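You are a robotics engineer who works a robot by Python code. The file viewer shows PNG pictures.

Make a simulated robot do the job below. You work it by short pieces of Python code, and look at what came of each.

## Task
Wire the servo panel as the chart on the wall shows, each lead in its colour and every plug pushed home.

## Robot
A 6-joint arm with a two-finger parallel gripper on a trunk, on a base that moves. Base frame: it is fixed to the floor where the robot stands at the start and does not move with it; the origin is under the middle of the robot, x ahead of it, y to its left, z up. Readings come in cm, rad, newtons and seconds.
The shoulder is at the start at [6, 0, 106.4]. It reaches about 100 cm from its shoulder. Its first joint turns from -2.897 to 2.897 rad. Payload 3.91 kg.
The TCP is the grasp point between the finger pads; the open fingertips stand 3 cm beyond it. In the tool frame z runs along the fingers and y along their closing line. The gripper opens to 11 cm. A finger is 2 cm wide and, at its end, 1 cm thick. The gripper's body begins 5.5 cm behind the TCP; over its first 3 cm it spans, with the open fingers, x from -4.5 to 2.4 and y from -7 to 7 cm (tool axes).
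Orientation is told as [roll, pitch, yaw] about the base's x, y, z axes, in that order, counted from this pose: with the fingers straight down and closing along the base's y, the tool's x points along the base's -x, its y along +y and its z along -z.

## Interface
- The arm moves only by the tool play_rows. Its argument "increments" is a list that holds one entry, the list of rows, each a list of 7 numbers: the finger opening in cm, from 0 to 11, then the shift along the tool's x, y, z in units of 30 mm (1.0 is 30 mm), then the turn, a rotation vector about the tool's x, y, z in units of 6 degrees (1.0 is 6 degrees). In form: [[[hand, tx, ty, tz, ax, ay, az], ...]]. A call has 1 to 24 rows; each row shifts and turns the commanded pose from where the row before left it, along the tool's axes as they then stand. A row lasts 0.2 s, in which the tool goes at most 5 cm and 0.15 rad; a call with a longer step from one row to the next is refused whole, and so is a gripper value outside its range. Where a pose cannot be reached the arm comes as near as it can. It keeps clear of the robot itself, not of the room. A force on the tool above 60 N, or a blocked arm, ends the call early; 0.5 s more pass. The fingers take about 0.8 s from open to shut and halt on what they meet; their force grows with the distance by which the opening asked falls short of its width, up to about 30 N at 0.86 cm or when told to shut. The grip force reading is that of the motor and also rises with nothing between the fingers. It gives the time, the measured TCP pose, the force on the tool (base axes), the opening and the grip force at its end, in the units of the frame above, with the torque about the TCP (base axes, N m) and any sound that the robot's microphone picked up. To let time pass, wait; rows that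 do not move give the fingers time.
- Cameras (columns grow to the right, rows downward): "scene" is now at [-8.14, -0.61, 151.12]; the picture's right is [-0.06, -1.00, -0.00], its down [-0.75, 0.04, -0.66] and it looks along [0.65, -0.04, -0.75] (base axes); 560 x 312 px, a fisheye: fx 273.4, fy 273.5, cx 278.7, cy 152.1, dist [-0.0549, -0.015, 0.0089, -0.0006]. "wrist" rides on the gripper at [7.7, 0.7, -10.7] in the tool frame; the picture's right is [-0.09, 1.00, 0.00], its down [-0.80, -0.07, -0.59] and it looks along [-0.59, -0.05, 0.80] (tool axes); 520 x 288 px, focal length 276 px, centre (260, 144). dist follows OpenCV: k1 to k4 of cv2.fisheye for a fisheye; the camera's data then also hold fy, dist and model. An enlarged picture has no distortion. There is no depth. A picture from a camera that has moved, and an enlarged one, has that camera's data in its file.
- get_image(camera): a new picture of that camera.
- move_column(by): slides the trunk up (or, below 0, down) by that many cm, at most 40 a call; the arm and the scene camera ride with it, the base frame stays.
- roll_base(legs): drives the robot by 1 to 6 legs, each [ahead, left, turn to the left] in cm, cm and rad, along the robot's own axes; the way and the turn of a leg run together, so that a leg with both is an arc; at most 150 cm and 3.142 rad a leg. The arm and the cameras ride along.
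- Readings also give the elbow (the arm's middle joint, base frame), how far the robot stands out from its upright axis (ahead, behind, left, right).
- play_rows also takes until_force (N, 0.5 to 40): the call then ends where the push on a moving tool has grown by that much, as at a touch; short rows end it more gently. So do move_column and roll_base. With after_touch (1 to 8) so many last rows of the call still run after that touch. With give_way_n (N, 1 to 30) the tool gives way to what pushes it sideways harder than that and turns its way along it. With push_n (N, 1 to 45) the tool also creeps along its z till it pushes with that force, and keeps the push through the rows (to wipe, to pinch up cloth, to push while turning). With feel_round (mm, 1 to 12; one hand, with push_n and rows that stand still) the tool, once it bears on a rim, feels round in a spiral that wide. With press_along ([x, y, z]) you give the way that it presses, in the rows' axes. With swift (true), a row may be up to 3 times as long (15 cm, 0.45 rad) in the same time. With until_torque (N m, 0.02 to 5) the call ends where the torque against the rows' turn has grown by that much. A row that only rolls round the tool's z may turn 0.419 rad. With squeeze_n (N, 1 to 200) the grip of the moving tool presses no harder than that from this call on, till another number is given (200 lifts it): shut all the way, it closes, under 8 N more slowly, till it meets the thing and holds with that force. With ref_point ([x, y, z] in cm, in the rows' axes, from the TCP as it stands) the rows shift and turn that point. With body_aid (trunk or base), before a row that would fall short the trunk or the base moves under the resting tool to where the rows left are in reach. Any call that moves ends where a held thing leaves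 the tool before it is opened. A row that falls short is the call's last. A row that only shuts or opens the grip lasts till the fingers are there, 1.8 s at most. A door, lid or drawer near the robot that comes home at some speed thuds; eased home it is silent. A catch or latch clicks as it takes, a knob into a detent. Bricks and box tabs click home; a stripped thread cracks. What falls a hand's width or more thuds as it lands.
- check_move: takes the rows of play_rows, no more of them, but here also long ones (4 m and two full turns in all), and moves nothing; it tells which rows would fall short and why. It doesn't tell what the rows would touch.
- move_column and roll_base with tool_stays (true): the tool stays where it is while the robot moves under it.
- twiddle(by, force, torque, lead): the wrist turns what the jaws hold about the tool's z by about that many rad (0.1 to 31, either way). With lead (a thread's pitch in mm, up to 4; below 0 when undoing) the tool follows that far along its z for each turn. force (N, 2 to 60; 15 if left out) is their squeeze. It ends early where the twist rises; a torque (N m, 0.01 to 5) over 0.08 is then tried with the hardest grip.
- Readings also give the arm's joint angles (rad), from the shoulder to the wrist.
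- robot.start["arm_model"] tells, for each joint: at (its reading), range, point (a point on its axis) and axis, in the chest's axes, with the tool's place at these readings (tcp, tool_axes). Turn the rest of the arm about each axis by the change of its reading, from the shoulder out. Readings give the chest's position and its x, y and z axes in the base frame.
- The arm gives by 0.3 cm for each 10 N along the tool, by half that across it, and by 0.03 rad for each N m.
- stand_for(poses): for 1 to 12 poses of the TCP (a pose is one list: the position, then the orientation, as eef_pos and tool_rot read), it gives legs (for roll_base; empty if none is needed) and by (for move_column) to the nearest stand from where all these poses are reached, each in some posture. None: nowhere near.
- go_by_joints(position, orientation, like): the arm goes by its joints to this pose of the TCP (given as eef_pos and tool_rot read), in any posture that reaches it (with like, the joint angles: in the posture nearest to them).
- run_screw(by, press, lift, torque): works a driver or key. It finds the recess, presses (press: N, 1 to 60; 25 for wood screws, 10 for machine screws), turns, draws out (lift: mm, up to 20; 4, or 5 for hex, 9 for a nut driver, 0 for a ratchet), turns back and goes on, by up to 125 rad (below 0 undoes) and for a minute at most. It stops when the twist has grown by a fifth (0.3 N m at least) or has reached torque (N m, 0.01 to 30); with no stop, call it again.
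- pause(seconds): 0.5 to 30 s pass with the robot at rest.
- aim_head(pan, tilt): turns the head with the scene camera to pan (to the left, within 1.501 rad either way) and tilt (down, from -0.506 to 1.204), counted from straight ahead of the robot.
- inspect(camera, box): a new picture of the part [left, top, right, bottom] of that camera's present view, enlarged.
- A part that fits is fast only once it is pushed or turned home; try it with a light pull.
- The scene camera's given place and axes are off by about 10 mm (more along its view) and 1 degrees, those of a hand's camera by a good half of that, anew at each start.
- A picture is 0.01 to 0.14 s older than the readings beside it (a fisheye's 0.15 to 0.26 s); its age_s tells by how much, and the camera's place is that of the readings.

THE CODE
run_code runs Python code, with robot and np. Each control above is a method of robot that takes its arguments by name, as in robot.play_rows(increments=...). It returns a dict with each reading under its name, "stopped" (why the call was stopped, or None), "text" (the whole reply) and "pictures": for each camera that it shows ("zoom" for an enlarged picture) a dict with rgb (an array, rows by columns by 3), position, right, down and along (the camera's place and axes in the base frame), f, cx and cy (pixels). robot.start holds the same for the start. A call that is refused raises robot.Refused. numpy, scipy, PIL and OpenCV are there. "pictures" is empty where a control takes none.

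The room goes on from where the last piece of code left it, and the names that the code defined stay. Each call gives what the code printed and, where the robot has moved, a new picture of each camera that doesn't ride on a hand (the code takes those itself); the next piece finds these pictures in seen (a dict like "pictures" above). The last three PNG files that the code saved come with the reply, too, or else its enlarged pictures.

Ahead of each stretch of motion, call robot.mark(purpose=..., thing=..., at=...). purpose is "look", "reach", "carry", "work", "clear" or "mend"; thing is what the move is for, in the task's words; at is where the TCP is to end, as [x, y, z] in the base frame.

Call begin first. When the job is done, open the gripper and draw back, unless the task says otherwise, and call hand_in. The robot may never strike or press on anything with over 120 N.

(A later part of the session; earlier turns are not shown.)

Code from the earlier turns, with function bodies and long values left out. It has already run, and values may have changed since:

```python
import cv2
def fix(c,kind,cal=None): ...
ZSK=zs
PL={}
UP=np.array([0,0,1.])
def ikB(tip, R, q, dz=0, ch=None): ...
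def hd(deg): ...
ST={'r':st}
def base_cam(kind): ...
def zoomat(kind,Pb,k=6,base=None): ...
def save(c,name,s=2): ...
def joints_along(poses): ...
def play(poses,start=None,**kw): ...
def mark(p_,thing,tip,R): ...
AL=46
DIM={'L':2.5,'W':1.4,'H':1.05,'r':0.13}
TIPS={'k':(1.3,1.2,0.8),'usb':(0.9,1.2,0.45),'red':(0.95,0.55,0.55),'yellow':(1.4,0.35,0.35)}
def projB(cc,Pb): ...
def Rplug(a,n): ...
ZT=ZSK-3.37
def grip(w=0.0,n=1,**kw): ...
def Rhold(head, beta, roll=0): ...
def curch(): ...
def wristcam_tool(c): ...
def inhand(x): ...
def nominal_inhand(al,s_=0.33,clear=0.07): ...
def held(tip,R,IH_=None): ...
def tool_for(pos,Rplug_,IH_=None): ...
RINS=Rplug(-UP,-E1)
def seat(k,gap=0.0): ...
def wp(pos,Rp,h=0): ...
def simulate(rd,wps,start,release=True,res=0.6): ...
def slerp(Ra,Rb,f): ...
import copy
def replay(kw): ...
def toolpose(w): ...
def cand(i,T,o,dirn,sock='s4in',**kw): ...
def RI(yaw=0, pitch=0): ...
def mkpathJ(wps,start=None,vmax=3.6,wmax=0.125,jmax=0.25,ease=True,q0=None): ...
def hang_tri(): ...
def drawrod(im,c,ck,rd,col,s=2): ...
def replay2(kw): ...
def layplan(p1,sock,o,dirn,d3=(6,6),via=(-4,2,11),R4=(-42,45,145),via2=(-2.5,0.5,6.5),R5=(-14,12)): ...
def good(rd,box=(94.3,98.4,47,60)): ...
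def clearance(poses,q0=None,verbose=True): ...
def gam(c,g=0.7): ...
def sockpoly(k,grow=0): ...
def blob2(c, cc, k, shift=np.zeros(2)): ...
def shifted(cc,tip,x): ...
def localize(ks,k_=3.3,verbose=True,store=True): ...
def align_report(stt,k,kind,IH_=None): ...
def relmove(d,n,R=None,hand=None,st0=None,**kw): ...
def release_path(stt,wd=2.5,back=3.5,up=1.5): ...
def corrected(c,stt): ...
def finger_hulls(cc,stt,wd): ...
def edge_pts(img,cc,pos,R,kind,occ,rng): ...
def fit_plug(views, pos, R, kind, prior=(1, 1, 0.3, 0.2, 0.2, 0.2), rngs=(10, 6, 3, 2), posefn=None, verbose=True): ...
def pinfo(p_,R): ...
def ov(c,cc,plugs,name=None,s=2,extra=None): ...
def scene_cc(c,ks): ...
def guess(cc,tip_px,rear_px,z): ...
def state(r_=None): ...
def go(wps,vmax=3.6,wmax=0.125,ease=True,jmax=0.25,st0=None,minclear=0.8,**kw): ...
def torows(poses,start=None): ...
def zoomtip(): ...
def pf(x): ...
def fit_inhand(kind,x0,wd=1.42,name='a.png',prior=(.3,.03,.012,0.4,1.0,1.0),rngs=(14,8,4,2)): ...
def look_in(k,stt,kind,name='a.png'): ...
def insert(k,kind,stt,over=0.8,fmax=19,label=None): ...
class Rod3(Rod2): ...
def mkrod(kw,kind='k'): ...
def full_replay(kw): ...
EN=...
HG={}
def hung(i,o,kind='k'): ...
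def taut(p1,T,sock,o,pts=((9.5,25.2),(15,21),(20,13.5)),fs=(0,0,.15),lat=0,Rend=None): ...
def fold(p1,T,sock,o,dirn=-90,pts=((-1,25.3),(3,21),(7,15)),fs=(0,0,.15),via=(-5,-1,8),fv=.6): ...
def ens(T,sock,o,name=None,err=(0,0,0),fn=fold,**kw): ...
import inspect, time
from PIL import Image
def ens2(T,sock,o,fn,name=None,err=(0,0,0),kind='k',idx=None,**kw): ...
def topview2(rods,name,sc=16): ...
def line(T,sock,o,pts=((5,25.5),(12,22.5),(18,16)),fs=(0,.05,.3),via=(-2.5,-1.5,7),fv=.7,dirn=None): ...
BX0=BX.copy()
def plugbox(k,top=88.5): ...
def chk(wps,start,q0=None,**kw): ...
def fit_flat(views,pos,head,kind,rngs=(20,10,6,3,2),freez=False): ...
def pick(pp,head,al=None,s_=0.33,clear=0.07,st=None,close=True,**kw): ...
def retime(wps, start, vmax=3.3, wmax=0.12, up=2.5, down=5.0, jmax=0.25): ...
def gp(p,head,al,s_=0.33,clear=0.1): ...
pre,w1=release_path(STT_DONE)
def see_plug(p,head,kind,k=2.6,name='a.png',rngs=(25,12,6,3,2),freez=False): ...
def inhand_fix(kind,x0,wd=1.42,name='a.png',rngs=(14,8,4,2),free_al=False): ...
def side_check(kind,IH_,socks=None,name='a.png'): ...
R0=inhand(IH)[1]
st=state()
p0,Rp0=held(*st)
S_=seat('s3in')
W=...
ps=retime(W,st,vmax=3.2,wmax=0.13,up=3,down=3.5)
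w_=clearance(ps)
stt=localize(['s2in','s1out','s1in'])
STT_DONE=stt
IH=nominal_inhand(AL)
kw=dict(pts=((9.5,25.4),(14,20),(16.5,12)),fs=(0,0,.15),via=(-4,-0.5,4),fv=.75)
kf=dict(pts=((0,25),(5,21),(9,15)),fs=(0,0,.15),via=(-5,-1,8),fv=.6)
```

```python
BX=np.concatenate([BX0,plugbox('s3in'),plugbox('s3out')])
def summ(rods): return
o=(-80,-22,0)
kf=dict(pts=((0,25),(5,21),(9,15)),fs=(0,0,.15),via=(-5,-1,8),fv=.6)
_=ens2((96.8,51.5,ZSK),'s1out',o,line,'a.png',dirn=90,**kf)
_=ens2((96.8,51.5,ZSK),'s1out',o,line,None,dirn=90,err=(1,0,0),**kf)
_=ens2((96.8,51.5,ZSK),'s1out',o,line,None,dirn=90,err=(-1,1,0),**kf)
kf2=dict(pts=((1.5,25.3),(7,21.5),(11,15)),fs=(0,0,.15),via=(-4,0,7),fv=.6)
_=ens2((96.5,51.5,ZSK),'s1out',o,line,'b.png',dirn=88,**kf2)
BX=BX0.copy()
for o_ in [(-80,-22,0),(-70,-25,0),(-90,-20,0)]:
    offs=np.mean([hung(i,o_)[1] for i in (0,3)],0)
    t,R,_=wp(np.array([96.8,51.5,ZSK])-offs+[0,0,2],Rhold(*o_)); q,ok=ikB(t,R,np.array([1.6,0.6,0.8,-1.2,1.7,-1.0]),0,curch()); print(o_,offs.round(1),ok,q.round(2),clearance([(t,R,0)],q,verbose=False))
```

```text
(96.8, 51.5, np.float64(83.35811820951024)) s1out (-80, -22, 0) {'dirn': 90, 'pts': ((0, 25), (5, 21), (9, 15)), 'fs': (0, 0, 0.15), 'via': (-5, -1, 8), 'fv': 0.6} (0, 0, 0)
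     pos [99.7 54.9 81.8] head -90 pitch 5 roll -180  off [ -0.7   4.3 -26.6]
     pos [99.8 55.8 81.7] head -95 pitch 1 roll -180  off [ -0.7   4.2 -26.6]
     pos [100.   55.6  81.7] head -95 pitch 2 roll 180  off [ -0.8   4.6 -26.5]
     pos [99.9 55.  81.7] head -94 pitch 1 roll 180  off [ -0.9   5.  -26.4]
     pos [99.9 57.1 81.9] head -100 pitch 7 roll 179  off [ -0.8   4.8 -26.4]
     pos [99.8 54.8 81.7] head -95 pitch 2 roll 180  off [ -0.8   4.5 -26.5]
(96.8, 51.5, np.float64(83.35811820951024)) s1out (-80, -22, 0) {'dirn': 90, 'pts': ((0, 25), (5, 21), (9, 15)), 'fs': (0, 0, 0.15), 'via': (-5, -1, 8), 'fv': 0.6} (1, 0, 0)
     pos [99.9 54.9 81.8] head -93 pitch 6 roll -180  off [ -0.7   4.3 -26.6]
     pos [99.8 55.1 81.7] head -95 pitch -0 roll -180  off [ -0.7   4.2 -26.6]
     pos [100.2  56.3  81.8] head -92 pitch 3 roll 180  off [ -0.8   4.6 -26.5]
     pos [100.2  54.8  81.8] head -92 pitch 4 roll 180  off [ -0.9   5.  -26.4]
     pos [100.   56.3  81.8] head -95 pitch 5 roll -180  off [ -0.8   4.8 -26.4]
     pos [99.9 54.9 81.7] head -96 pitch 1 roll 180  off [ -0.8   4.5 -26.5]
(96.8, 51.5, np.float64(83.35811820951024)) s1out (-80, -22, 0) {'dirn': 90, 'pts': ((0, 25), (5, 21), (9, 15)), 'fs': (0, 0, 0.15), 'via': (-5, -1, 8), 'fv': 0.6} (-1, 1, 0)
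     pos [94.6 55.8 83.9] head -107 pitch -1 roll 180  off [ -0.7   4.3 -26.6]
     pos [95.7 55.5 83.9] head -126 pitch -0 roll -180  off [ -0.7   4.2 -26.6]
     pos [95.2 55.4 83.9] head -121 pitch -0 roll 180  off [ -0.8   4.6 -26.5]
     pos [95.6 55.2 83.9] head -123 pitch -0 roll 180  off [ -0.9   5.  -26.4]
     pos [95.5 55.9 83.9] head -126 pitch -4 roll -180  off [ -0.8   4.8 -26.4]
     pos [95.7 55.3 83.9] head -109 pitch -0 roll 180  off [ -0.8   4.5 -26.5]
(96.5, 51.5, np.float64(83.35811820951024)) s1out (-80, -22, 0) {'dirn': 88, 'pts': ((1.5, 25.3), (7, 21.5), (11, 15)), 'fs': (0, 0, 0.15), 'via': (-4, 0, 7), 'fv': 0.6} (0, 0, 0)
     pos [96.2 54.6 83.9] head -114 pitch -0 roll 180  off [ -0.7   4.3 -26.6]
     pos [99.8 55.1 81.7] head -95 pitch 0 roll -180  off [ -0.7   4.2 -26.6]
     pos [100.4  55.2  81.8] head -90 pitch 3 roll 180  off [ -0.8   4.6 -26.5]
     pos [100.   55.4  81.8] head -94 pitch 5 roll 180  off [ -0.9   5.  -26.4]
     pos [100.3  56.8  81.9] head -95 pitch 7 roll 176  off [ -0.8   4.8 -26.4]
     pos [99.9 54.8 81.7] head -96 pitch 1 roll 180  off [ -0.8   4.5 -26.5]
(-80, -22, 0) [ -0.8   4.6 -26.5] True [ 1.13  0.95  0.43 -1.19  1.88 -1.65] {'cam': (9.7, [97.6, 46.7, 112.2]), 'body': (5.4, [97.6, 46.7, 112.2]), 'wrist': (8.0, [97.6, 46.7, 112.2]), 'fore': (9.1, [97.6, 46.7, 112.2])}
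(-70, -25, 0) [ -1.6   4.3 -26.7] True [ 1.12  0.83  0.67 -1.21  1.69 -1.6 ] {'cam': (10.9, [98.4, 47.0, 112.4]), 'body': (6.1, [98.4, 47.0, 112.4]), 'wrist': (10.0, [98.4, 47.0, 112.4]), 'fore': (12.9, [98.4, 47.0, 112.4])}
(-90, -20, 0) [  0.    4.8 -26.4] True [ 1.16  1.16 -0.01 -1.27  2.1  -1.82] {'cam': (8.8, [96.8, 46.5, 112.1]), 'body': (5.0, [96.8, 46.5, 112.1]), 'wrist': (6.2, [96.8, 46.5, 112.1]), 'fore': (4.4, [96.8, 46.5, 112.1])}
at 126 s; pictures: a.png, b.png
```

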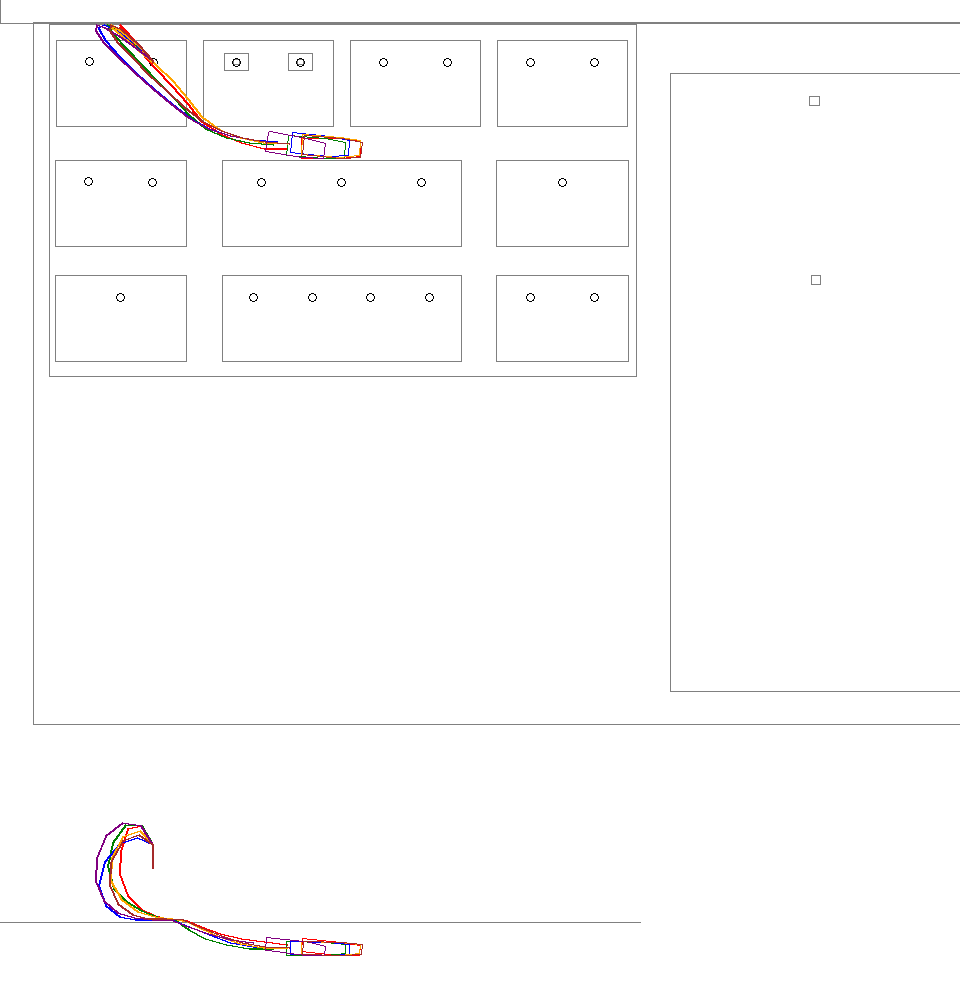

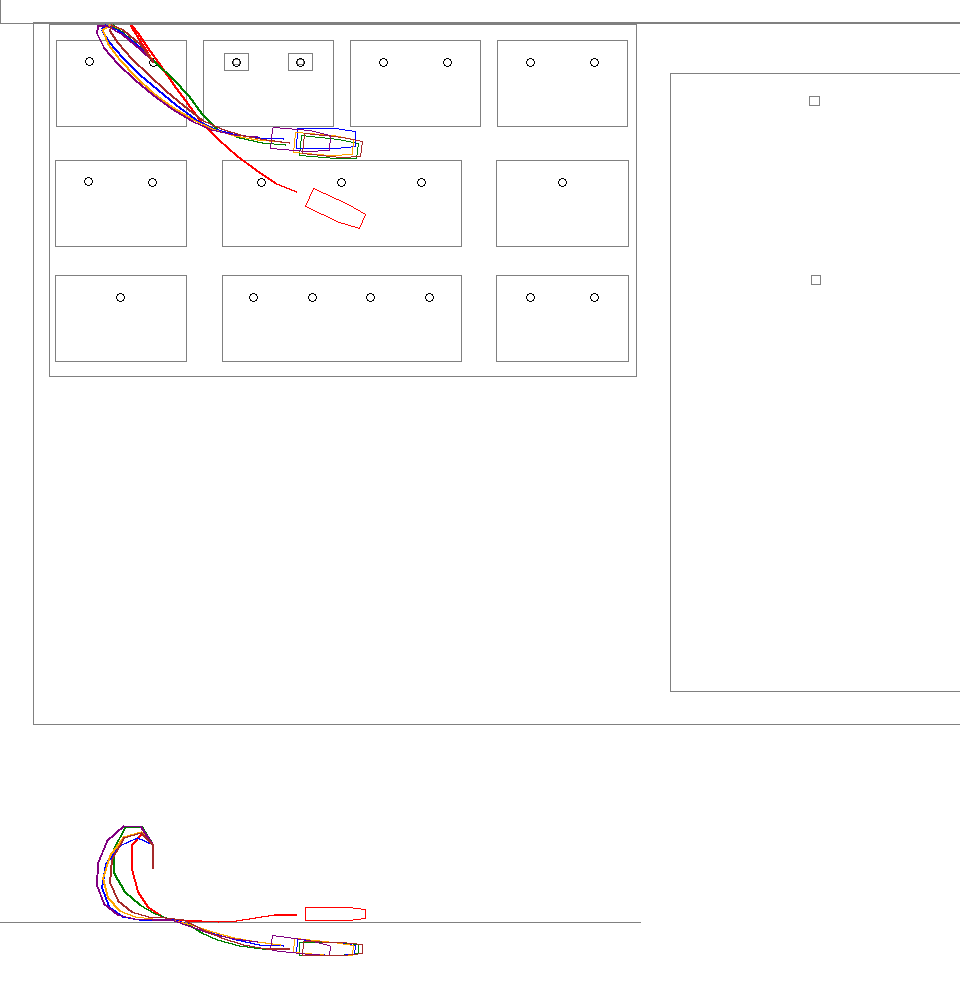

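```python
BX0=np.concatenate([BX0,[[[106.3,54.5,104.5],[107.6,63.5,112.5]]]]) if len(BX0)==16 else BX0
BX=np.concatenate([BX0,plugbox('s3in'),plugbox('s3out')])
o=(45,-25,0); kwA=dict(pts=((9.5,25.4),(14.5,20),(17.5,12)),fs=(0,0,.15),via=(-3.5,-1.2,4),fv=.75,dirn=50)
_=ens2((88.2,50.6,ZSK),'s1out',o,line,'a.png',**kwA)
_=ens2((88.2,50.6,ZSK),'s1out',o,line,None,err=(-1.2,0,0),**kwA)
_=ens2((88.2,50.6,ZSK),'s1out',o,line,None,err=(1,1,0),**kwA)
BX=BX0.copy()
pA=np.array([91,51.8,ZSK+.515])
for head,al in [(-150,66),(-145,62),(-140,56),(-135,50),(-130,46),(-125,46)]:
    t,R=gp(pA,head,al); q,ok=ikB(t,R,np.array([1.2,1.03,0.84,-0.69,1.59,-1.1]),0,curch()); w_=clearance([(t,R,2.5)],q,verbose=False); print(head,al,ok,q.round(2),{k:v[0] for k,v in w_.items()})
```

```text
(88.2, 50.6, np.float64(83.35811820951024)) s1out (45, -25, 0) {'pts': ((9.5, 25.4), (14.5, 20), (17.5, 12)), 'fs': (0, 0, 0.15), 'via': (-3.5, -1.2, 4), 'fv': 0.75, 'dirn': 50} (0, 0, 0)
     pos [90.7 51.8 83.9] head -156 pitch -2 roll -1  off [ -2.9  -2.9 -26.8]
     pos [90.4 51.9 83.9] head -150 pitch -0 roll 0  off [ -2.9  -2.9 -26.8]
     pos [89.8 50.5 83.9] head -140 pitch -0 roll 0  off [ -3.3  -3.3 -26.7]
     pos [94.2 47.2 84.1] head -130 pitch 0 roll 90  off [ -3.5  -3.5 -26.6]
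     pos [91.1 51.4 83.9] head -153 pitch -5 roll 0  off [ -3.4  -3.4 -26.6]
     pos [91.1 51.4 83.9] head -159 pitch -0 roll 0  off [ -3.2  -3.2 -26.7]
(88.2, 50.6, np.float64(83.35811820951024)) s1out (45, -25, 0) {'pts': ((9.5, 25.4), (14.5, 20), (17.5, 12)), 'fs': (0, 0, 0.15), 'via': (-3.5, -1.2, 4), 'fv': 0.75, 'dirn': 50} (-1.2, 0, 0)
     pos [87.4 55.1 84. ] head -154 pitch -8 roll 180  off [ -2.9  -2.9 -26.8]
     pos [84.5 60.1 81.6] head -173 pitch 32 roll -177  off [ -2.9  -2.9 -26.8]
     pos [87.9 53.8 84.1] head -155 pitch -3 roll 90  off [ -3.3  -3.3 -26.7]
     pos [88.3 54.1 83.9] head -163 pitch -0 roll 0  off [ -3.5  -3.5 -26.6]
     pos [88.3 54.4 84. ] head -151 pitch -8 roll 180  off [ -3.4  -3.4 -26.6]
     pos [89.7 51.8 83.9] head -153 pitch 0 roll 0  off [ -3.2  -3.2 -26.7]
(88.2, 50.6, np.float64(83.35811820951024)) s1out (45, -25, 0) {'pts': ((9.5, 25.4), (14.5, 20), (17.5, 12)), 'fs': (0, 0, 0.15), 'via': (-3.5, -1.2, 4), 'fv': 0.75, 'dirn': 50} (1, 1, 0)
     pos [91.6 52.3 83.9] head -161 pitch 1 roll 0  off [ -2.9  -2.9 -26.8]
     pos [90.7 52.4 85.4] head -150 pitch 45 roll -1  off [ -2.9  -2.9 -26.8]
     pos [91.1 51.8 83.9] head -159 pitch -5 roll 0  off [ -3.3  -3.3 -26.7]
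     pos [93.1 51.1 83.8] head -135 pitch -0 roll 7  off [ -3.5  -3.5 -26.6]
     pos [91.1 52.1 83.9] head -159 pitch -5 roll 0  off [ -3.4  -3.4 -26.6]
     pos [92.4 52.4 83.7] head -137 pitch -3 roll -11  off [ -3.2  -3.2 -26.7]
-150 66 True [ 1.26  0.97  0.68 -0.09  1.89 -0.22] {'cam': 15.1, 'body': 7.0, 'wrist': 2.7, 'fore': 5.1}
-145 62 True [ 1.24  1.01  0.64 -0.14  1.96 -0.31] {'cam': 14.3, 'body': 6.6, 'wrist': 1.9, 'fore': 4.7}
-140 56 True [ 1.22  1.07  0.58 -0.22  2.05 -0.4 ] {'cam': 12.8, 'body': 5.8, 'wrist': 1.0, 'fore': 4.7}
-135 50 True [ 1.2   1.12  0.53 -0.31  2.13 -0.49] {'cam': 11.7, 'body': 5.2, 'wrist': 0.8, 'fore': 4.4}
-130 46 True [ 1.17  1.14  0.53 -0.39  2.14 -0.58] {'cam': 11.2, 'body': 5.2, 'wrist': 1.5, 'fore': 4.7}
-125 46 True [ 1.16  1.11  0.59 -0.43  2.08 -0.64] {'cam': 11.5, 'body': 5.2, 'wrist': 2.6, 'fore': 6.0}
at 126 s; pictures: a.png
```

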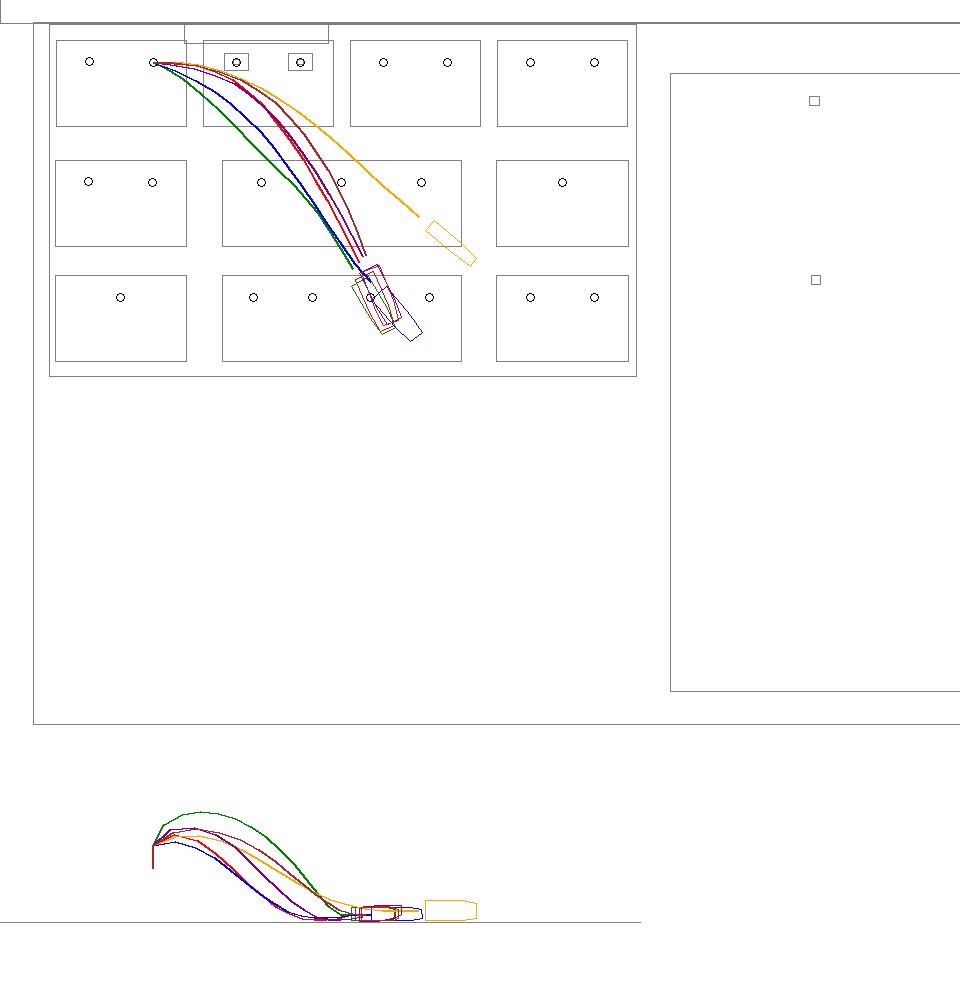

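```python
import os; print(os.cpu_count())
def run1(i,T,sock,o,fn,err=(0,0,0),kind='k',**kw):
    if (i,o,kind) not in HG:
        rd=mkrod(EN[i],kind); st_=wp([80,50,120],Rhold(*o))
        for j in range(30): rd.step(*held(*st_[:2]),damp=0.02)
        HG[i,o,kind]=(rd,rd.pc+(DIM['L']/2+TIPS[kind][0])*rd.Re[:,0]-[80,50,120])
    rd0,off=HG[i,o,kind]; rd=copy.deepcopy(rd0); rd.prev=None; p1=np.array(T)-off+err
    simulate(rd,[wp(p1,Rhold(*o))]+fn(np.array(T,float),sock,o,**kw),wp(p1+[0,0,1.5],Rhold(*o))[:2],res=0.8); return rd
def short(rd):
    a=rd.Re[:,0]; return '(%.1f %.1f %.1f h%.0f p%.0f r%.0f)'%(*rd.pc,np.degrees(np.arctan2(a[1],a[0])),np.degrees(np.arcsin(-a[2])),np.degrees(np.arctan2(rd.Re[2,1],rd.Re[2,2])))
BX=np.concatenate([BX0,plugbox('s3in'),plugbox('s3out')])
t=time.time()
for T_,o_,dn,via in [((95.6,52,ZSK),(-80,-22,0),95,(-6,0,8)),((95.6,52,ZSK),(-75,-25,0),100,(-6,0,8)),((95.6,52,ZSK),(-75,-25,0),90,(-7,0,7)),((95.2,51,ZSK),(-75,-25,0),95,(-6,0,8))]:
    print(T_,o_,dn,via)
    for err in ((0,0,0),(0.6,0,0),(-0.6,0,0)):
        print('   ',err,' '.join(short(run1(i,T_,'s1out',o_,line,err,dirn=dn,pts=((0,25),(5,21),(9,15)),fs=(0,0,.15),via=via,fv=.6)) for i in (1,2,3,5)))
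BX=BX0.copy(); print(time.time()-t)
```

```text
2
(95.6, 52, np.float64(83.35811820951024)) (-80, -22, 0) 95 (-6, 0, 8)
    (0, 0, 0) (95.4 54.9 83.9 h-123 p-0 r180) (93.7 55.1 83.7 h-103 p-0 r-165) (93.2 55.3 83.2 h-95 p3 r-120) (94.8 54.9 83.9 h-107 p-0 r180)
    (0.6, 0, 0) (96.0 54.9 83.9 h-121 p-0 r-180) (95.8 55.1 83.9 h-118 p-0 r180) (96.0 55.2 83.9 h-129 p-0 r180) (96.0 54.8 83.9 h-119 p-0 r180)
    (-0.6, 0, 0) (92.8 57.9 81.9 h-106 p0 r-90) (93.6 54.9 83.6 h-106 p-0 r-159) (94.3 55.1 83.9 h-101 p-3 r180) (93.3 54.8 83.5 h-113 p2 r-146)
(95.6, 52, np.float64(83.35811820951024)) (-75, -25, 0) 100 (-6, 0, 8)
    (0, 0, 0) (94.4 55.0 83.9 h-125 p0 r-180) (92.8 57.9 82.2 h-106 p11 r-93) (93.4 55.1 83.7 h-119 p-0 r-164) (94.5 54.9 83.9 h-109 p-0 r-180)
    (0.6, 0, 0) (95.8 55.0 83.9 h-122 p-0 r-180) (95.7 55.1 83.9 h-117 p-0 r180) (95.8 55.1 83.9 h-117 p-0 r-180) (95.7 54.7 83.9 h-113 p-0 r180)
    (-0.6, 0, 0) (92.6 56.7 81.9 h-101 p0 r-90) (92.7 56.5 81.9 h-103 p-0 r-90) (92.7 55.2 81.8 h-93 p5 r-180) (92.9 54.7 82.6 h-105 p19 r-102)
(95.6, 52, np.float64(83.35811820951024)) (-75, -25, 0) 90 (-7, 0, 7)
    (0, 0, 0) (93.5 55.4 83.6 h-114 p-0 r-158) (94.4 54.7 83.9 h-104 p0 r-180) (95.1 55.0 83.9 h-115 p-0 r-180) (95.3 54.8 83.9 h-108 p-0 r180)
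    (0.6, 0, 0) (95.9 55.0 83.9 h-122 p-0 r-180) (95.7 55.0 83.9 h-118 p-0 r180) (95.6 55.0 83.9 h-122 p-0 r180) (95.7 54.9 83.9 h-114 p-0 r180)
    (-0.6, 0, 0) (92.8 57.8 81.9 h-106 p1 r-90) (92.8 56.4 81.9 h-100 p-0 r-90) (93.2 55.0 83.4 h-111 p4 r-137) (93.6 54.7 83.7 h-109 p0 r-164)
(95.2, 51, np.float64(83.35811820951024)) (-75, -25, 0) 95 (-6, 0, 8)
    (0, 0, 0) (92.7 56.6 82.0 h-101 p-0 r-105) (92.7 54.3 82.3 h-103 p13 r-93) (92.7 54.8 82.4 h-103 p14 r-94) (92.7 54.2 82.3 h-103 p13 r-93)
    (0.6, 0, 0) (95.5 54.2 83.9 h-124 p-0 r180) (92.6 54.4 82.1 h-94 p13 r-180) (92.7 54.4 82.8 h-102 p8 r-107) (94.7 52.8 83.9 h-106 p-0 r-180)
    (-0.6, 0, 0) (92.6 56.8 81.9 h-101 p-0 r-92) (92.4 54.6 82.1 h-96 p8 r-93) (92.8 55.1 82.0 h-94 p7 r-91) (92.5 54.4 82.2 h-97 p9 r-99)
39.78648138046265
at 126 s; pictures: none, as the robot has not moved
```

```python
am=robot.start['arm_model']; print([j['range'] for j in (am['joints'] if 'joints' in am else am) ] if not isinstance(am,dict) or 'joints' in am else am)
def kin(p,head,al,q0,dzs=(0,8,15,22)):
    t,R=gp(p,head,al); o_=[]
    for dz in dzs:
        q,ok=ikB(t,R,np.array(q0),dz,curch()); o_.append('%s%s'%(q[[2,3,4]].round(2),'' if ok else 'X'))
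    q,ok=ikB(t,R,np.array(q0),0,curch()); w_=clearance([(t,R,2.5)],q,verbose=False); print(np.round(p[:2],1),head,al,*o_,min(v[0] for v in w_.values()))
for head,al in [(-145,62),(-135,50),(-130,46),(-120,50),(-115,46)]: kin(pA,head,al,[1.2,1.03,0.84,-0.69,1.59,-1.1])
for head,al in [(150,64),(145,60),(135,50),(130,46)]: kin(np.array([91,65.3,ZSK+.515]),head,al,[1.2,1.03,0.84,0.69,1.59,1.1])
for k in ('s2in','s1out','s1in','s4out','BUS','pen','12V','POWER','dLINK','lampIN','cLAMP','cLINK','cCAM','camUSB'):
    t,R=tool_for(seat(k),RINS); print(k,*[ikB(t,R,np.array([1.2,.75,1.25,-.6,.4,.8]),dz,curch())[0][[3,4]].round(2) for dz in (-15,-10,0,8,15)])
```

```text
{'at': [0.54367, 0.36582, 0.0, 1.45787, -0.00017, 1.3179, -0.54384], 'range': [[-2.86234, 2.86234], [-1.46608, 2.05949], [0.0, 0.0], [0.03491, 2.6529], [-2.86234, 2.86234], [-2.00713, 2.00713], [-3.00197, 3.00197]], 'point': [[5.95, 0.07, -17.98], [5.94, 0.08, 0.02], [9.88, -2.3, 12.07], [15.09, -5.43, 41.97], [23.56, -10.56, 34.25], [40.48, -28.4, 28.15], [40.49, -28.4, 21.15]], 'axis': [[0.0006, -0.0008, -1.0], [0.5173, 0.8558, -0.0004], [0.0, 0.0, 0.0], [0.5173, 0.8558, -0.0004], [0.8287, -0.5011, -0.2494], [0.5173, 0.8558, -0.0004], [0.0006, -0.0008, -1.0]], 'slides': [False, False, False, False, False, False, False], 'tcp': [40.49, -28.42, 7.65], 'tool_axes': [[-1.0, -0.0001, -0.0006], [-0.0001, 1.0, -0.0008], [0.0006, -0.0008, -1.0]]}
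[91.  51.8] -145 62 [ 0.64 -0.14  1.96] [ 0.74 -0.14  1.79] [ 0.79 -0.13  1.67] [ 0.8  -0.13  1.57] 1.9
[91.  51.8] -135 50 [ 0.53 -0.31  2.13] [ 0.63 -0.28  1.97] [ 0.66 -0.27  1.86] [ 0.65 -0.27  1.78] 0.8
[91.  51.8] -130 46 [ 0.53 -0.39  2.14] [ 0.62 -0.36  2.  ] [ 0.65 -0.34  1.9 ] [ 0.64 -0.34  1.81] 1.5
[91.  51.8] -120 50 [ 0.69 -0.42  1.97] [ 0.77 -0.4   1.82] [ 0.8  -0.39  1.72] [ 0.8  -0.39  1.63] 3.7
[91.  51.8] -115 46 [ 0.71 -0.5   1.96] [ 0.79 -0.48  1.83] [ 0.82 -0.47  1.73] [ 0.8  -0.46  1.64] 5.0
[91.  65.3] 150 64 [0.55 0.36 1.87] [0.65 0.35 1.71] [0.7  0.34 1.59] [0.71 0.34 1.5 ] 2.1
[91.  65.3] 145 60 [0.53 0.44 1.89] [0.63 0.42 1.74] [0.68 0.41 1.62] [0.68 0.41 1.53] 1.3
[91.  65.3] 135 50 [0.53 0.63 1.9 ] [0.62 0.6  1.77] [0.65 0.59 1.67] [0.65 0.59 1.59] 0.8
[91.  65.3] 130 46 [0.57 0.71 1.87] [0.64 0.68 1.75] [0.67 0.67 1.66] [0.66 0.67 1.59] 1.7
s2in [-0.31  0.7 ] [-0.36  0.58] [-0.61  0.33] [-1.42  0.13] [-2.43  0.08]
s1out [-0.49  0.82] [-0.55  0.7 ] [-0.78  0.49] [-1.12  0.35] [-1.55  0.29]
s1in [-0.51  0.87] [-0.58  0.75] [-0.78  0.55] [-1.05  0.42] [-1.39  0.34]
s4out [-0.05  0.7 ] [-0.06  0.57] [-0.1   0.33] [-0.23  0.14] [-0.3  -0.01]
BUS [-0.44  0.64] [-0.54  0.51] [-1.06  0.25] [-2.14  0.14] [-2.65  0.19]
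pen [-0.12  0.61] [-0.15  0.47] [-0.34  0.19] [-0.39 -0.01] [-5.76 -0.05]
12V [-0.59  0.75] [-0.68  0.63] [-1.03  0.43] [-1.53  0.32] [-1.97  0.31]
POWER [-0.52  0.68] [-0.62  0.55] [-1.07  0.32] [-1.83  0.22] [-2.34  0.25]
dLINK [-0.34  0.61] [-0.42  0.48] [-0.97  0.19] [-2.7   0.03] [-3.1   0.12]
lampIN [-0.7   0.76] [-0.81  0.64] [-1.21  0.45] [-1.71  0.38] [-2.09  0.4 ]
cLAMP [-0.62  0.66] [-0.76  0.53] [-1.37  0.31] [-2.12  0.27] [-2.5   0.34]
cLINK [-0.5   0.59] [-0.63  0.45] [-1.56  0.17] [-2.65  0.16] [-2.91  0.28]
cCAM [-0.4   0.57] [-0.53  0.42] [-1.73  0.09] [-3.19  0.06] [-3.15  0.25]
camUSB [-0.08  0.56] [-0.11  0.42] [-0.41  0.09] [-3.33  0.05] [-4.2   0.14]
at 126 s; pictures: none, as the robot has not moved
```

```python
def to_pick(name,head,thing,wd=2.0,via=None,hovz=2.2,play_=True):
    global pre
    pre,w1=release_path(STT_DONE); ST['hand']=2.5
    p=np.r_[PL[name][:2],ZT+DIM['H']/2]; g,Rg=gp(p,head,AL); hov=g-0.6*hd(head)+[0,0,hovz]
    t0=STT_DONE[0]; a=w1[0]; b=hov-2*hd(head)+[2.5,0,5.5]
    m=via if via is not None else np.r_[(a[:2]*0.6+b[:2]*0.4),93.5]
    W=[w1,(np.array(m,float),slerp(STT_DONE[1],Rg,.33),wd),(b,slerp(STT_DONE[1],Rg,.88),wd),(hov,Rg,wd)]
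    ps=pre+retime(W,pre[-1][:2],vmax=3.8,wmax=0.135,up=2,down=3.5); ps=[(t,R,2.5 if i<7 else wd) for i,(t,R,h) in enumerate(ps)]
    assert joints_along(ps); w_=clearance(ps); assert min(v[0] for v in w_.values())>1.2
    if play_:
        mark('reach',thing,g,Rg); play(ps,STT_DONE)
    return p
p=to_pick('k2L',90,'black lead (SERVO 1 OUT to SERVO 2 IN), first plug')
pp,hh=see_plug(p+[-0.03,0.15,0],90,'k',k=3,rngs=(16,10,6,3,2))
cS=zoomat('scene',[103,54,86],4); save(cS,'b.png',2)
```

```text
rows 23 ik ok True limit hit False min [ 1.11  0.33  1.2  -0.66  0.46  0.85] max [1.3  0.8  1.68 0.89 1.16 1.42] max step [0.03 0.08 0.06 0.12 0.12 0.06]
clearance {'cam': (4.1, [105.0, 60.2, 84.7]), 'body': (5.7, [105.0, 60.2, 84.7]), 'wrist': (8.9, [105.0, 60.2, 84.7]), 'fore': (9.6, [105.0, 60.2, 84.7])}
t=130.9 tip [70.33 64.56 82.9 ] z [ 0.005  0.694 -0.72 ] y [ 1.    -0.006  0.001] F [-0.1  0.5  0.1] w 1.99 gf 0.0 q [1.29 0.39 1.68 0.89 1.03 1.38] stop: None
    ["joints allow a turn about the tool's z of: [1.571, -4.363]"]
    err [-0.15  0.01 -0.13] [ 0.001 -0.001 -0.002]
fit n [102] rms 0.33 pos [70.15 64.76 80.5 ] head 90.8 pitch -0.0 roll 0.0
at 131 s; pictures: scene, a.png, b.png
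```

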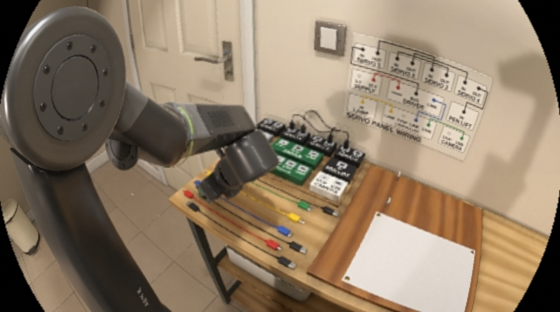

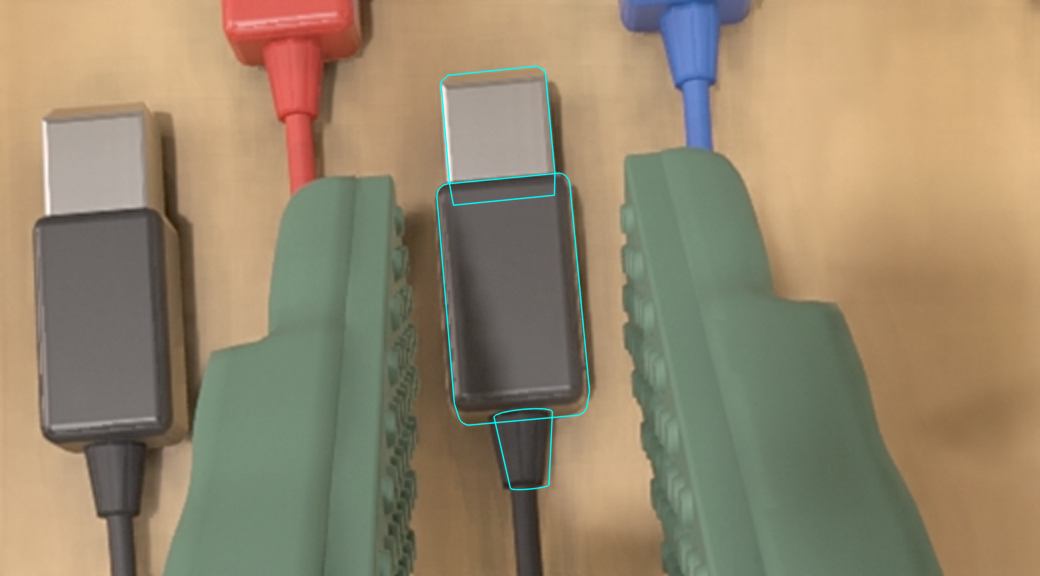

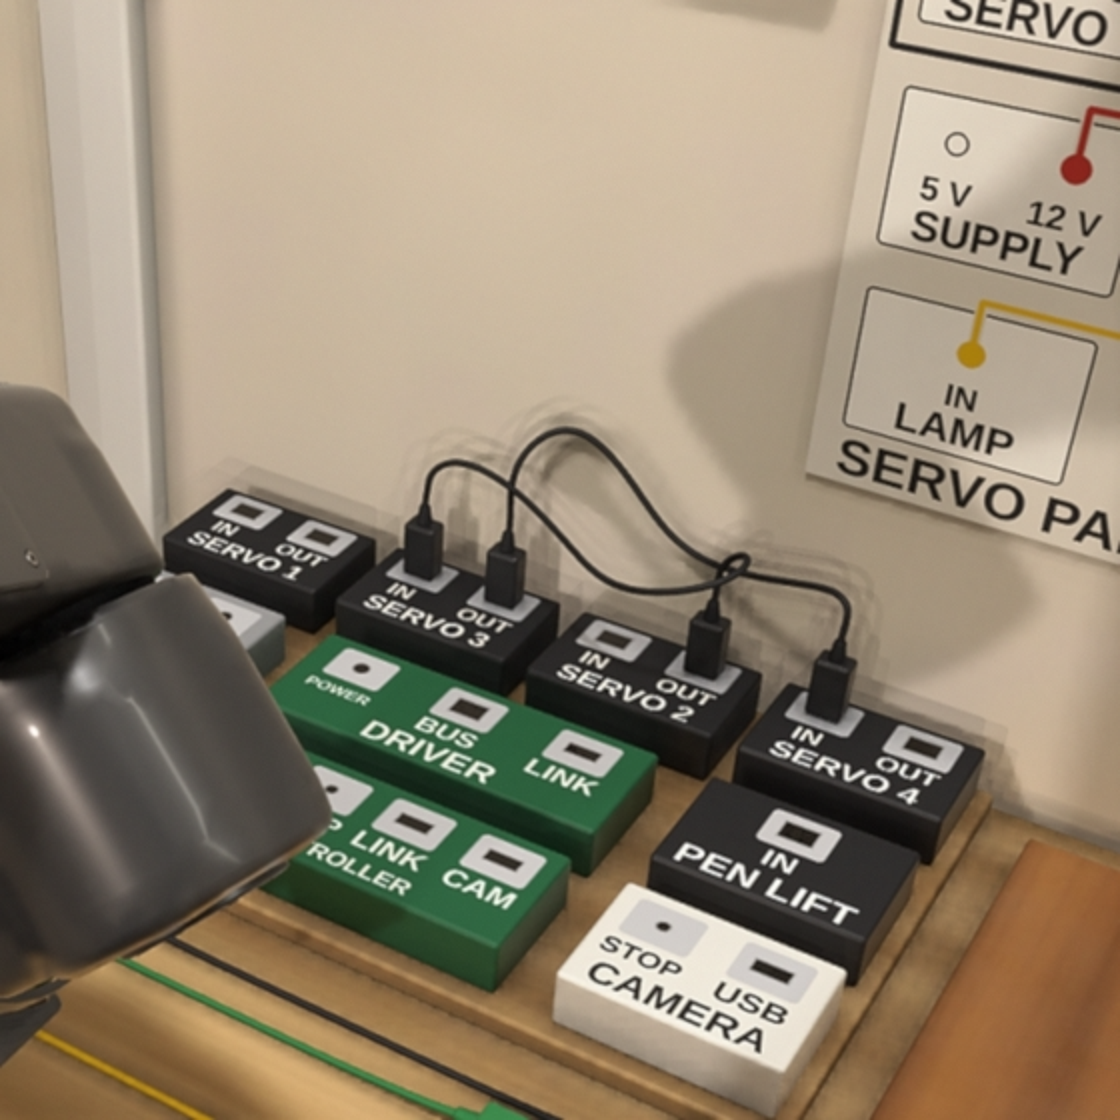

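```python
def pick(pp,head,al=None,s_=0.18,st=None,kind='k',close=True):
    al=al or AL; st=st or state(); g,Rg=gp(pp,head,al,s_,0.0); h=ST['hand']; d=st[0]-g; z0=d[2]
    zs=list(np.linspace(z0,0.45,max(int(np.ceil((z0-0.45)/0.5)),2)+1)[1:])+[0.22,0.08,-0.04,-0.15,-0.26,-0.36]
    ps=[]
    for z in zs:
        f=np.clip((z-1.05)/max(z0-1.05,0.3),0,1); ps.append((g+np.r_[d[:2]*f,z],slerp(Rg,st[1],f),h))
    assert joints_along(ps); w_=clearance(ps); assert min(v[0] for v in w_.values())>0.8
    r_=play(ps,st,until_force=1.8)
    print('    height over plan',round(float((state()[0]-g)[2]),2))
    if close and r_['stopped'] and abs((state()[0]-g)[2])<0.3: grip(0.0); return True
    return False
ok=pick(pp,90.3)
IH=inhand_fix('k',nominal_inhand(AL,0.18,-0.01),rngs=(20,10,5,2))
```

```text
rows 10 ik ok True limit hit False min [1.29 0.39 1.68 0.89 0.99 1.31] max [1.29 0.45 1.7  0.93 1.03 1.38] max step [0.   0.01 0.   0.01 0.01 0.02]
clearance {'cam': (14.3, [70.2, 64.9, 80.3]), 'body': (4.8, [70.2, 64.9, 80.3]), 'wrist': (8.0, [70.2, 64.9, 80.3]), 'fore': (17.8, [70.2, 64.9, 80.3])}
t=133.4 tip [70.36 65.   80.82] z [-0.005  0.693 -0.721] y [ 1.     0.006 -0.001] F [-0.5 -0.1  2.5] w 1.99 gf 0.0 q [1.29 0.44 1.7  0.92 0.99 1.32] stop: stopped in row 10: the force on the tool changed by as much as was asked; the commanded pose now lies on the row's line, as far along as the tool got
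    ["joints allow a turn about the tool's z of: [1.571, -4.189]", "stopped in row 10: the force on the tool changed by as much as was asked; the commanded pose now lies on the row's line, as far along as the tool got"]
    err [0.1  0.06 0.41] [ 0.002 -0.002  0.   ]
    height over plan 0.05
t=133.9 tip [70.35 64.95 80.82] z [-0.005  0.693 -0.721] y [ 1.     0.006 -0.001] F [0.6 1.  2.4] w 1.38 gf 30.4 q [1.29 0.44 1.7  0.92 1.   1.32] stop: None
    ['mean force: [0.42, 0.59, 2.27]', "joints allow a turn about the tool's z of: [1.571, -4.189]"]
in hand [-0.41  0.    2.84 46.    0.    0.  ] shift in plug axes [-0.23  0.    0.  ] finger corner behind face by 0.14
at 134 s; pictures: scene, a.png
```

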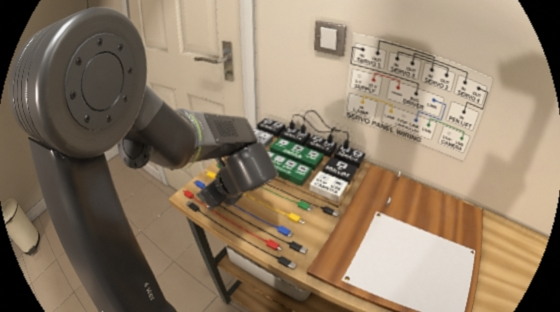

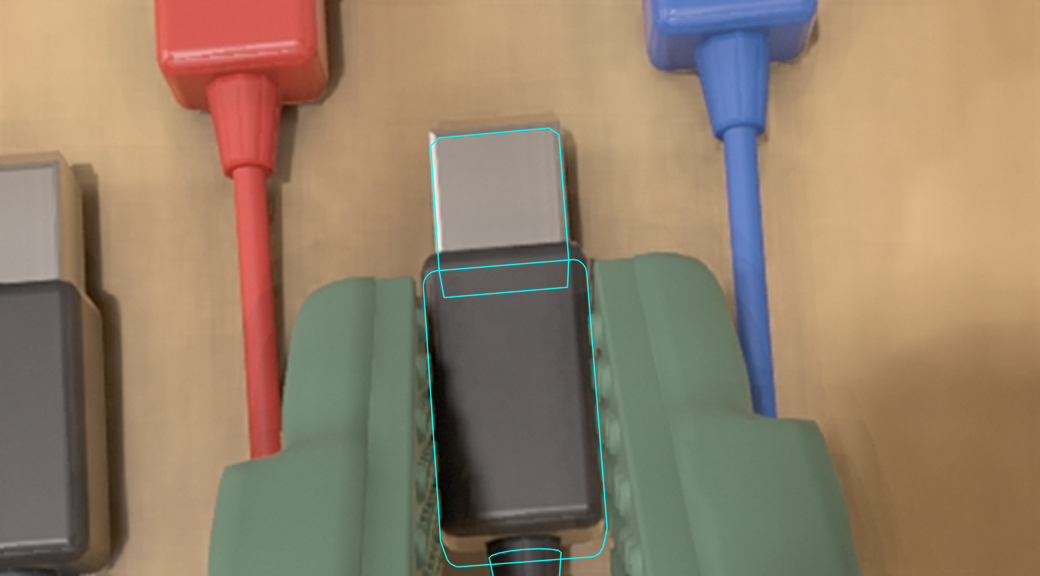

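```python
def inhand_body(kind,x0,name='a.png',span=0.9):
    # slide the body along its axis; score the step across its front edge in the picture
    Z=robot.inspect(camera='wrist',box=[195,48,355,137])['pictures']['zoom']; cw=wristcam_tool(Z); im=cv2.GaussianBlur(gam(Z,.6).astype(np.float32),(0,0),0.8); p0,R0=inhand(x0); best=[]
    from scipy.ndimage import map_coordinates as mc
    for s in np.arange(-0.5,span,0.01):
        def line_(a,n=DIM['H']/2-0.04):
            q=projB(cw,np.array([p0+R0@[s+a,y,n] for y in np.linspace(-.55,.55,15)])); return np.array([mc(im[...,c],[q[:,1]-.5,q[:,0]-.5],order=1) for c in range(3)]).T
        body=line_(0.2); a=line_(DIM['L']/2-0.07); b=line_(DIM['L']/2+0.03)
        best.append((np.linalg.norm(b-a,axis=1).mean()-0.7*np.linalg.norm(a-body,axis=1).mean(),s))
    sc,s=max(best); x=np.array(x0,float); x[:3]+=R0[:,0]*s; p_,R=inhand(x); ov(Z,cw,[(p_,R,kind)],name); fc=R.T@(np.array([1,0,3])-p_)
    print('in hand',x.round(2),'slid',round(s,2),'score',round(sc),'finger corner behind face by',round(DIM['L']/2-fc[0],2)); return x
IH=inhand_body('k',nominal_inhand(AL,0.18,-0.01))
```

```text
in hand [-0.29  0.    2.96 46.    0.    0.  ] slid -0.06 score 124 finger corner behind face by 0.31
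at 134 s; pictures: a.png
```

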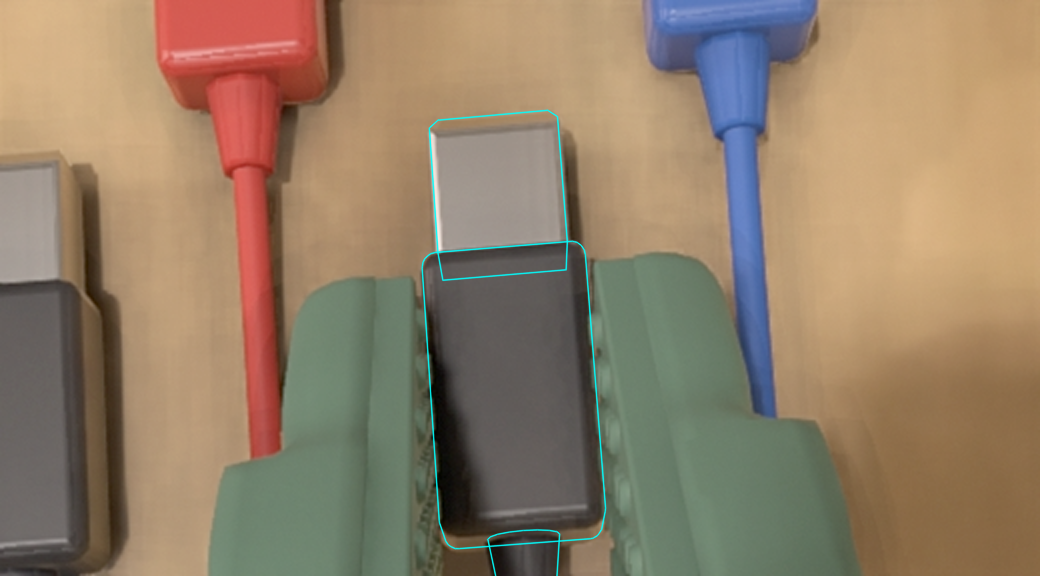

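```python
o=(45,-25,0); T=np.array([88.0,51.3,ZSK]); off=np.array([-3.2,-3.2,-26.7]); p1=T-off
st=state(); p0=held(*st)[0]
W2=[wp(p0+[0,-1.2,4],Rhold(90,-2)),wp([70.5,57,96.5],Rhold(88,-12)),wp([71.5,48.5,106.5],Rhold(80,-22)),wp([77,47.5,111.5],Rhold(66,-25)),wp([85,51,113],Rhold(52,-25)),wp(p1+[0,0,2],Rhold(*o))]
ps=retime(W2,st); assert joints_along(ps); clearance(ps)
mark('carry','black lead (SERVO 1 OUT to SERVO 2 IN), first plug',*tool_for(seat('s1out')+[0,0,2],RINS))
r=play(ps,st)
c=zoomat('scene',T+[0,0,4],4); cc=scene_cc(c,['cCAM','dLINK','pen','camUSB'])
ov(c,cc,[(T+[0,0,4.5],Rplug(-UP,hd(-135)),'k')],'a.png')
w=base_cam('wrist'); save(w,'w.png')
```

```text
rows 20 ik ok True limit hit False min [1.29 0.16 1.19 0.91 0.89 1.32] max [1.89 0.44 1.7  1.2  1.67 2.05] max step [0.08 0.05 0.04 0.05 0.15 0.09]
clearance {'cam': (15.3, [70.2, 64.8, 81.3]), 'body': (5.7, [70.2, 64.8, 81.3]), 'wrist': (8.9, [70.2, 64.8, 81.3]), 'fore': (18.7, [70.2, 64.8, 81.3])}
t=138.2 tip [ 91.52  54.77 112.31] z [ 0.663  0.653 -0.365] y [ 0.703 -0.712  0.002] F [0.9 0.  0.8] w 1.38 gf 30.4 q [1.54 0.28 1.18 0.97 0.88 2.06] stop: None
    ["joints allow a turn about the tool's z of: [0.873, -5.061]"]
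    err [ 0.24 -0.07  0.09] [-0.006  0.001 -0.006]
scene shift [-1.2 -0.7] 4
at 141 s; pictures: scene, a.png, w.png
```

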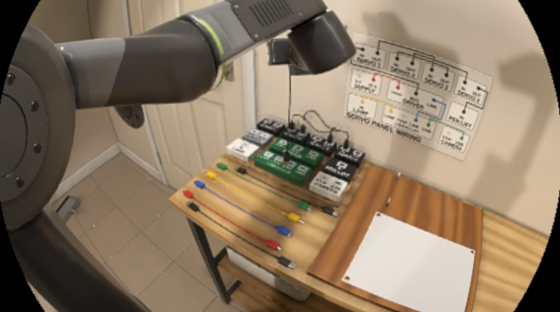

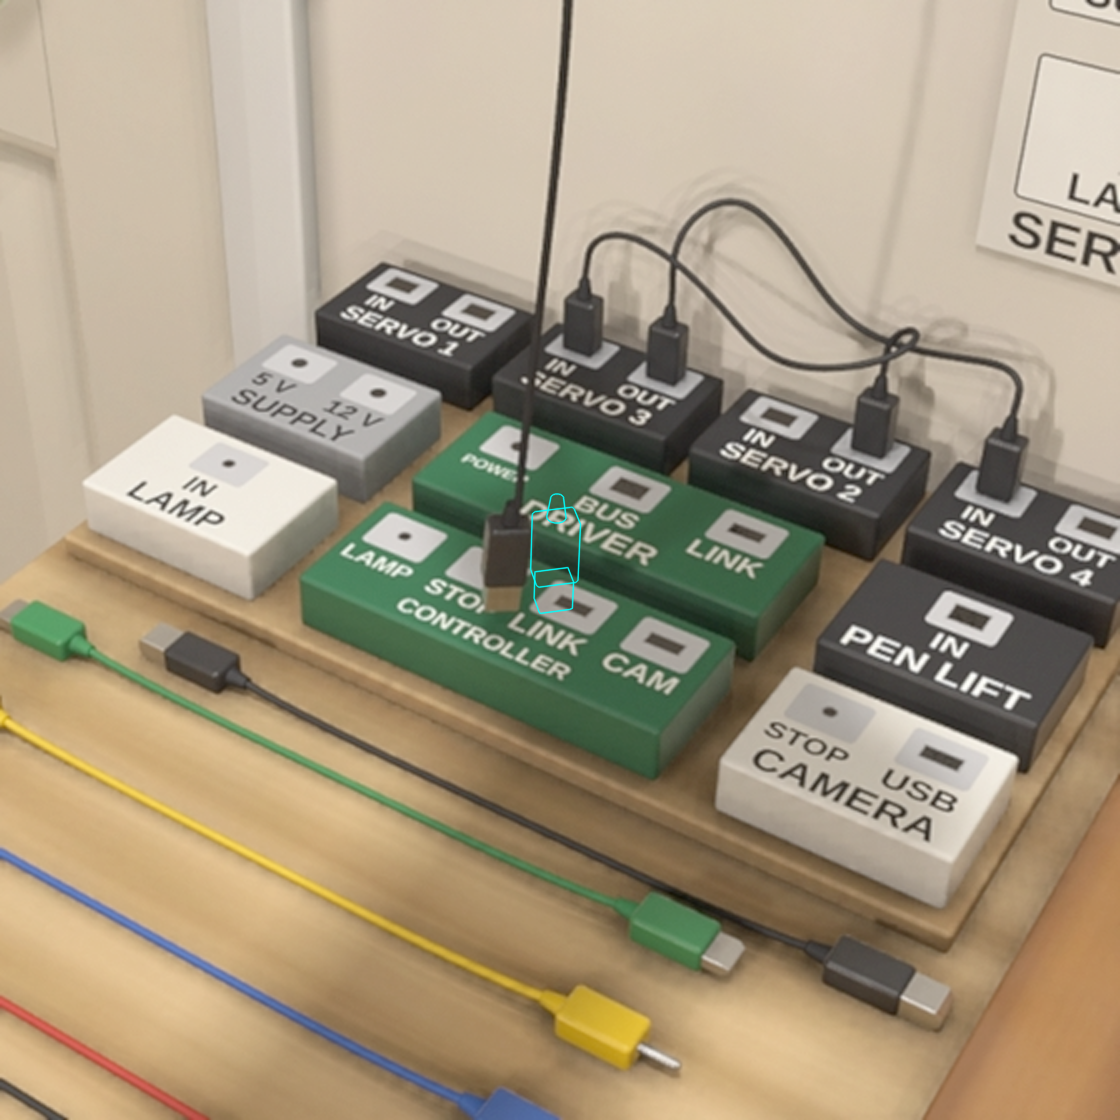

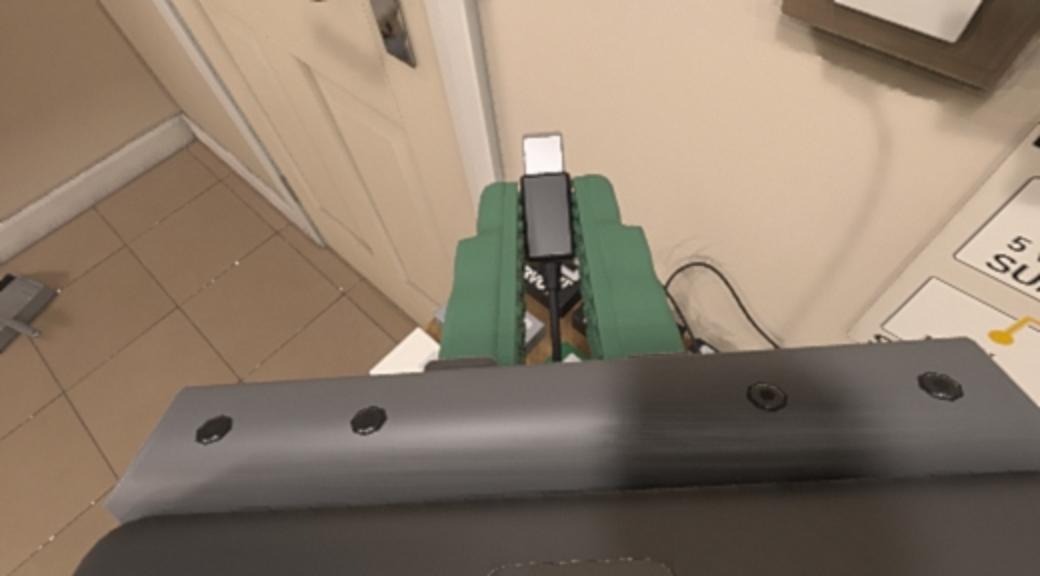

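```python
ims=[]
for i in range(8):
    c=zoomat('scene',T+[0,0,5],6); cc=fix(c,'s'); cc['cx']-=1.8; cc['cy']-=1.0
    im=ov(c,cc,[(T+[0,0,4.5],Rplug(-UP,hd(-135)),'k')],None,1); ims.append(im[130:430,140:420]); time.sleep(0.05)
Image.fromarray(np.vstack([np.hstack(ims[:4]),np.hstack(ims[4:])])).save('a.png')
```

```text
at 141 s; pictures: a.png
```

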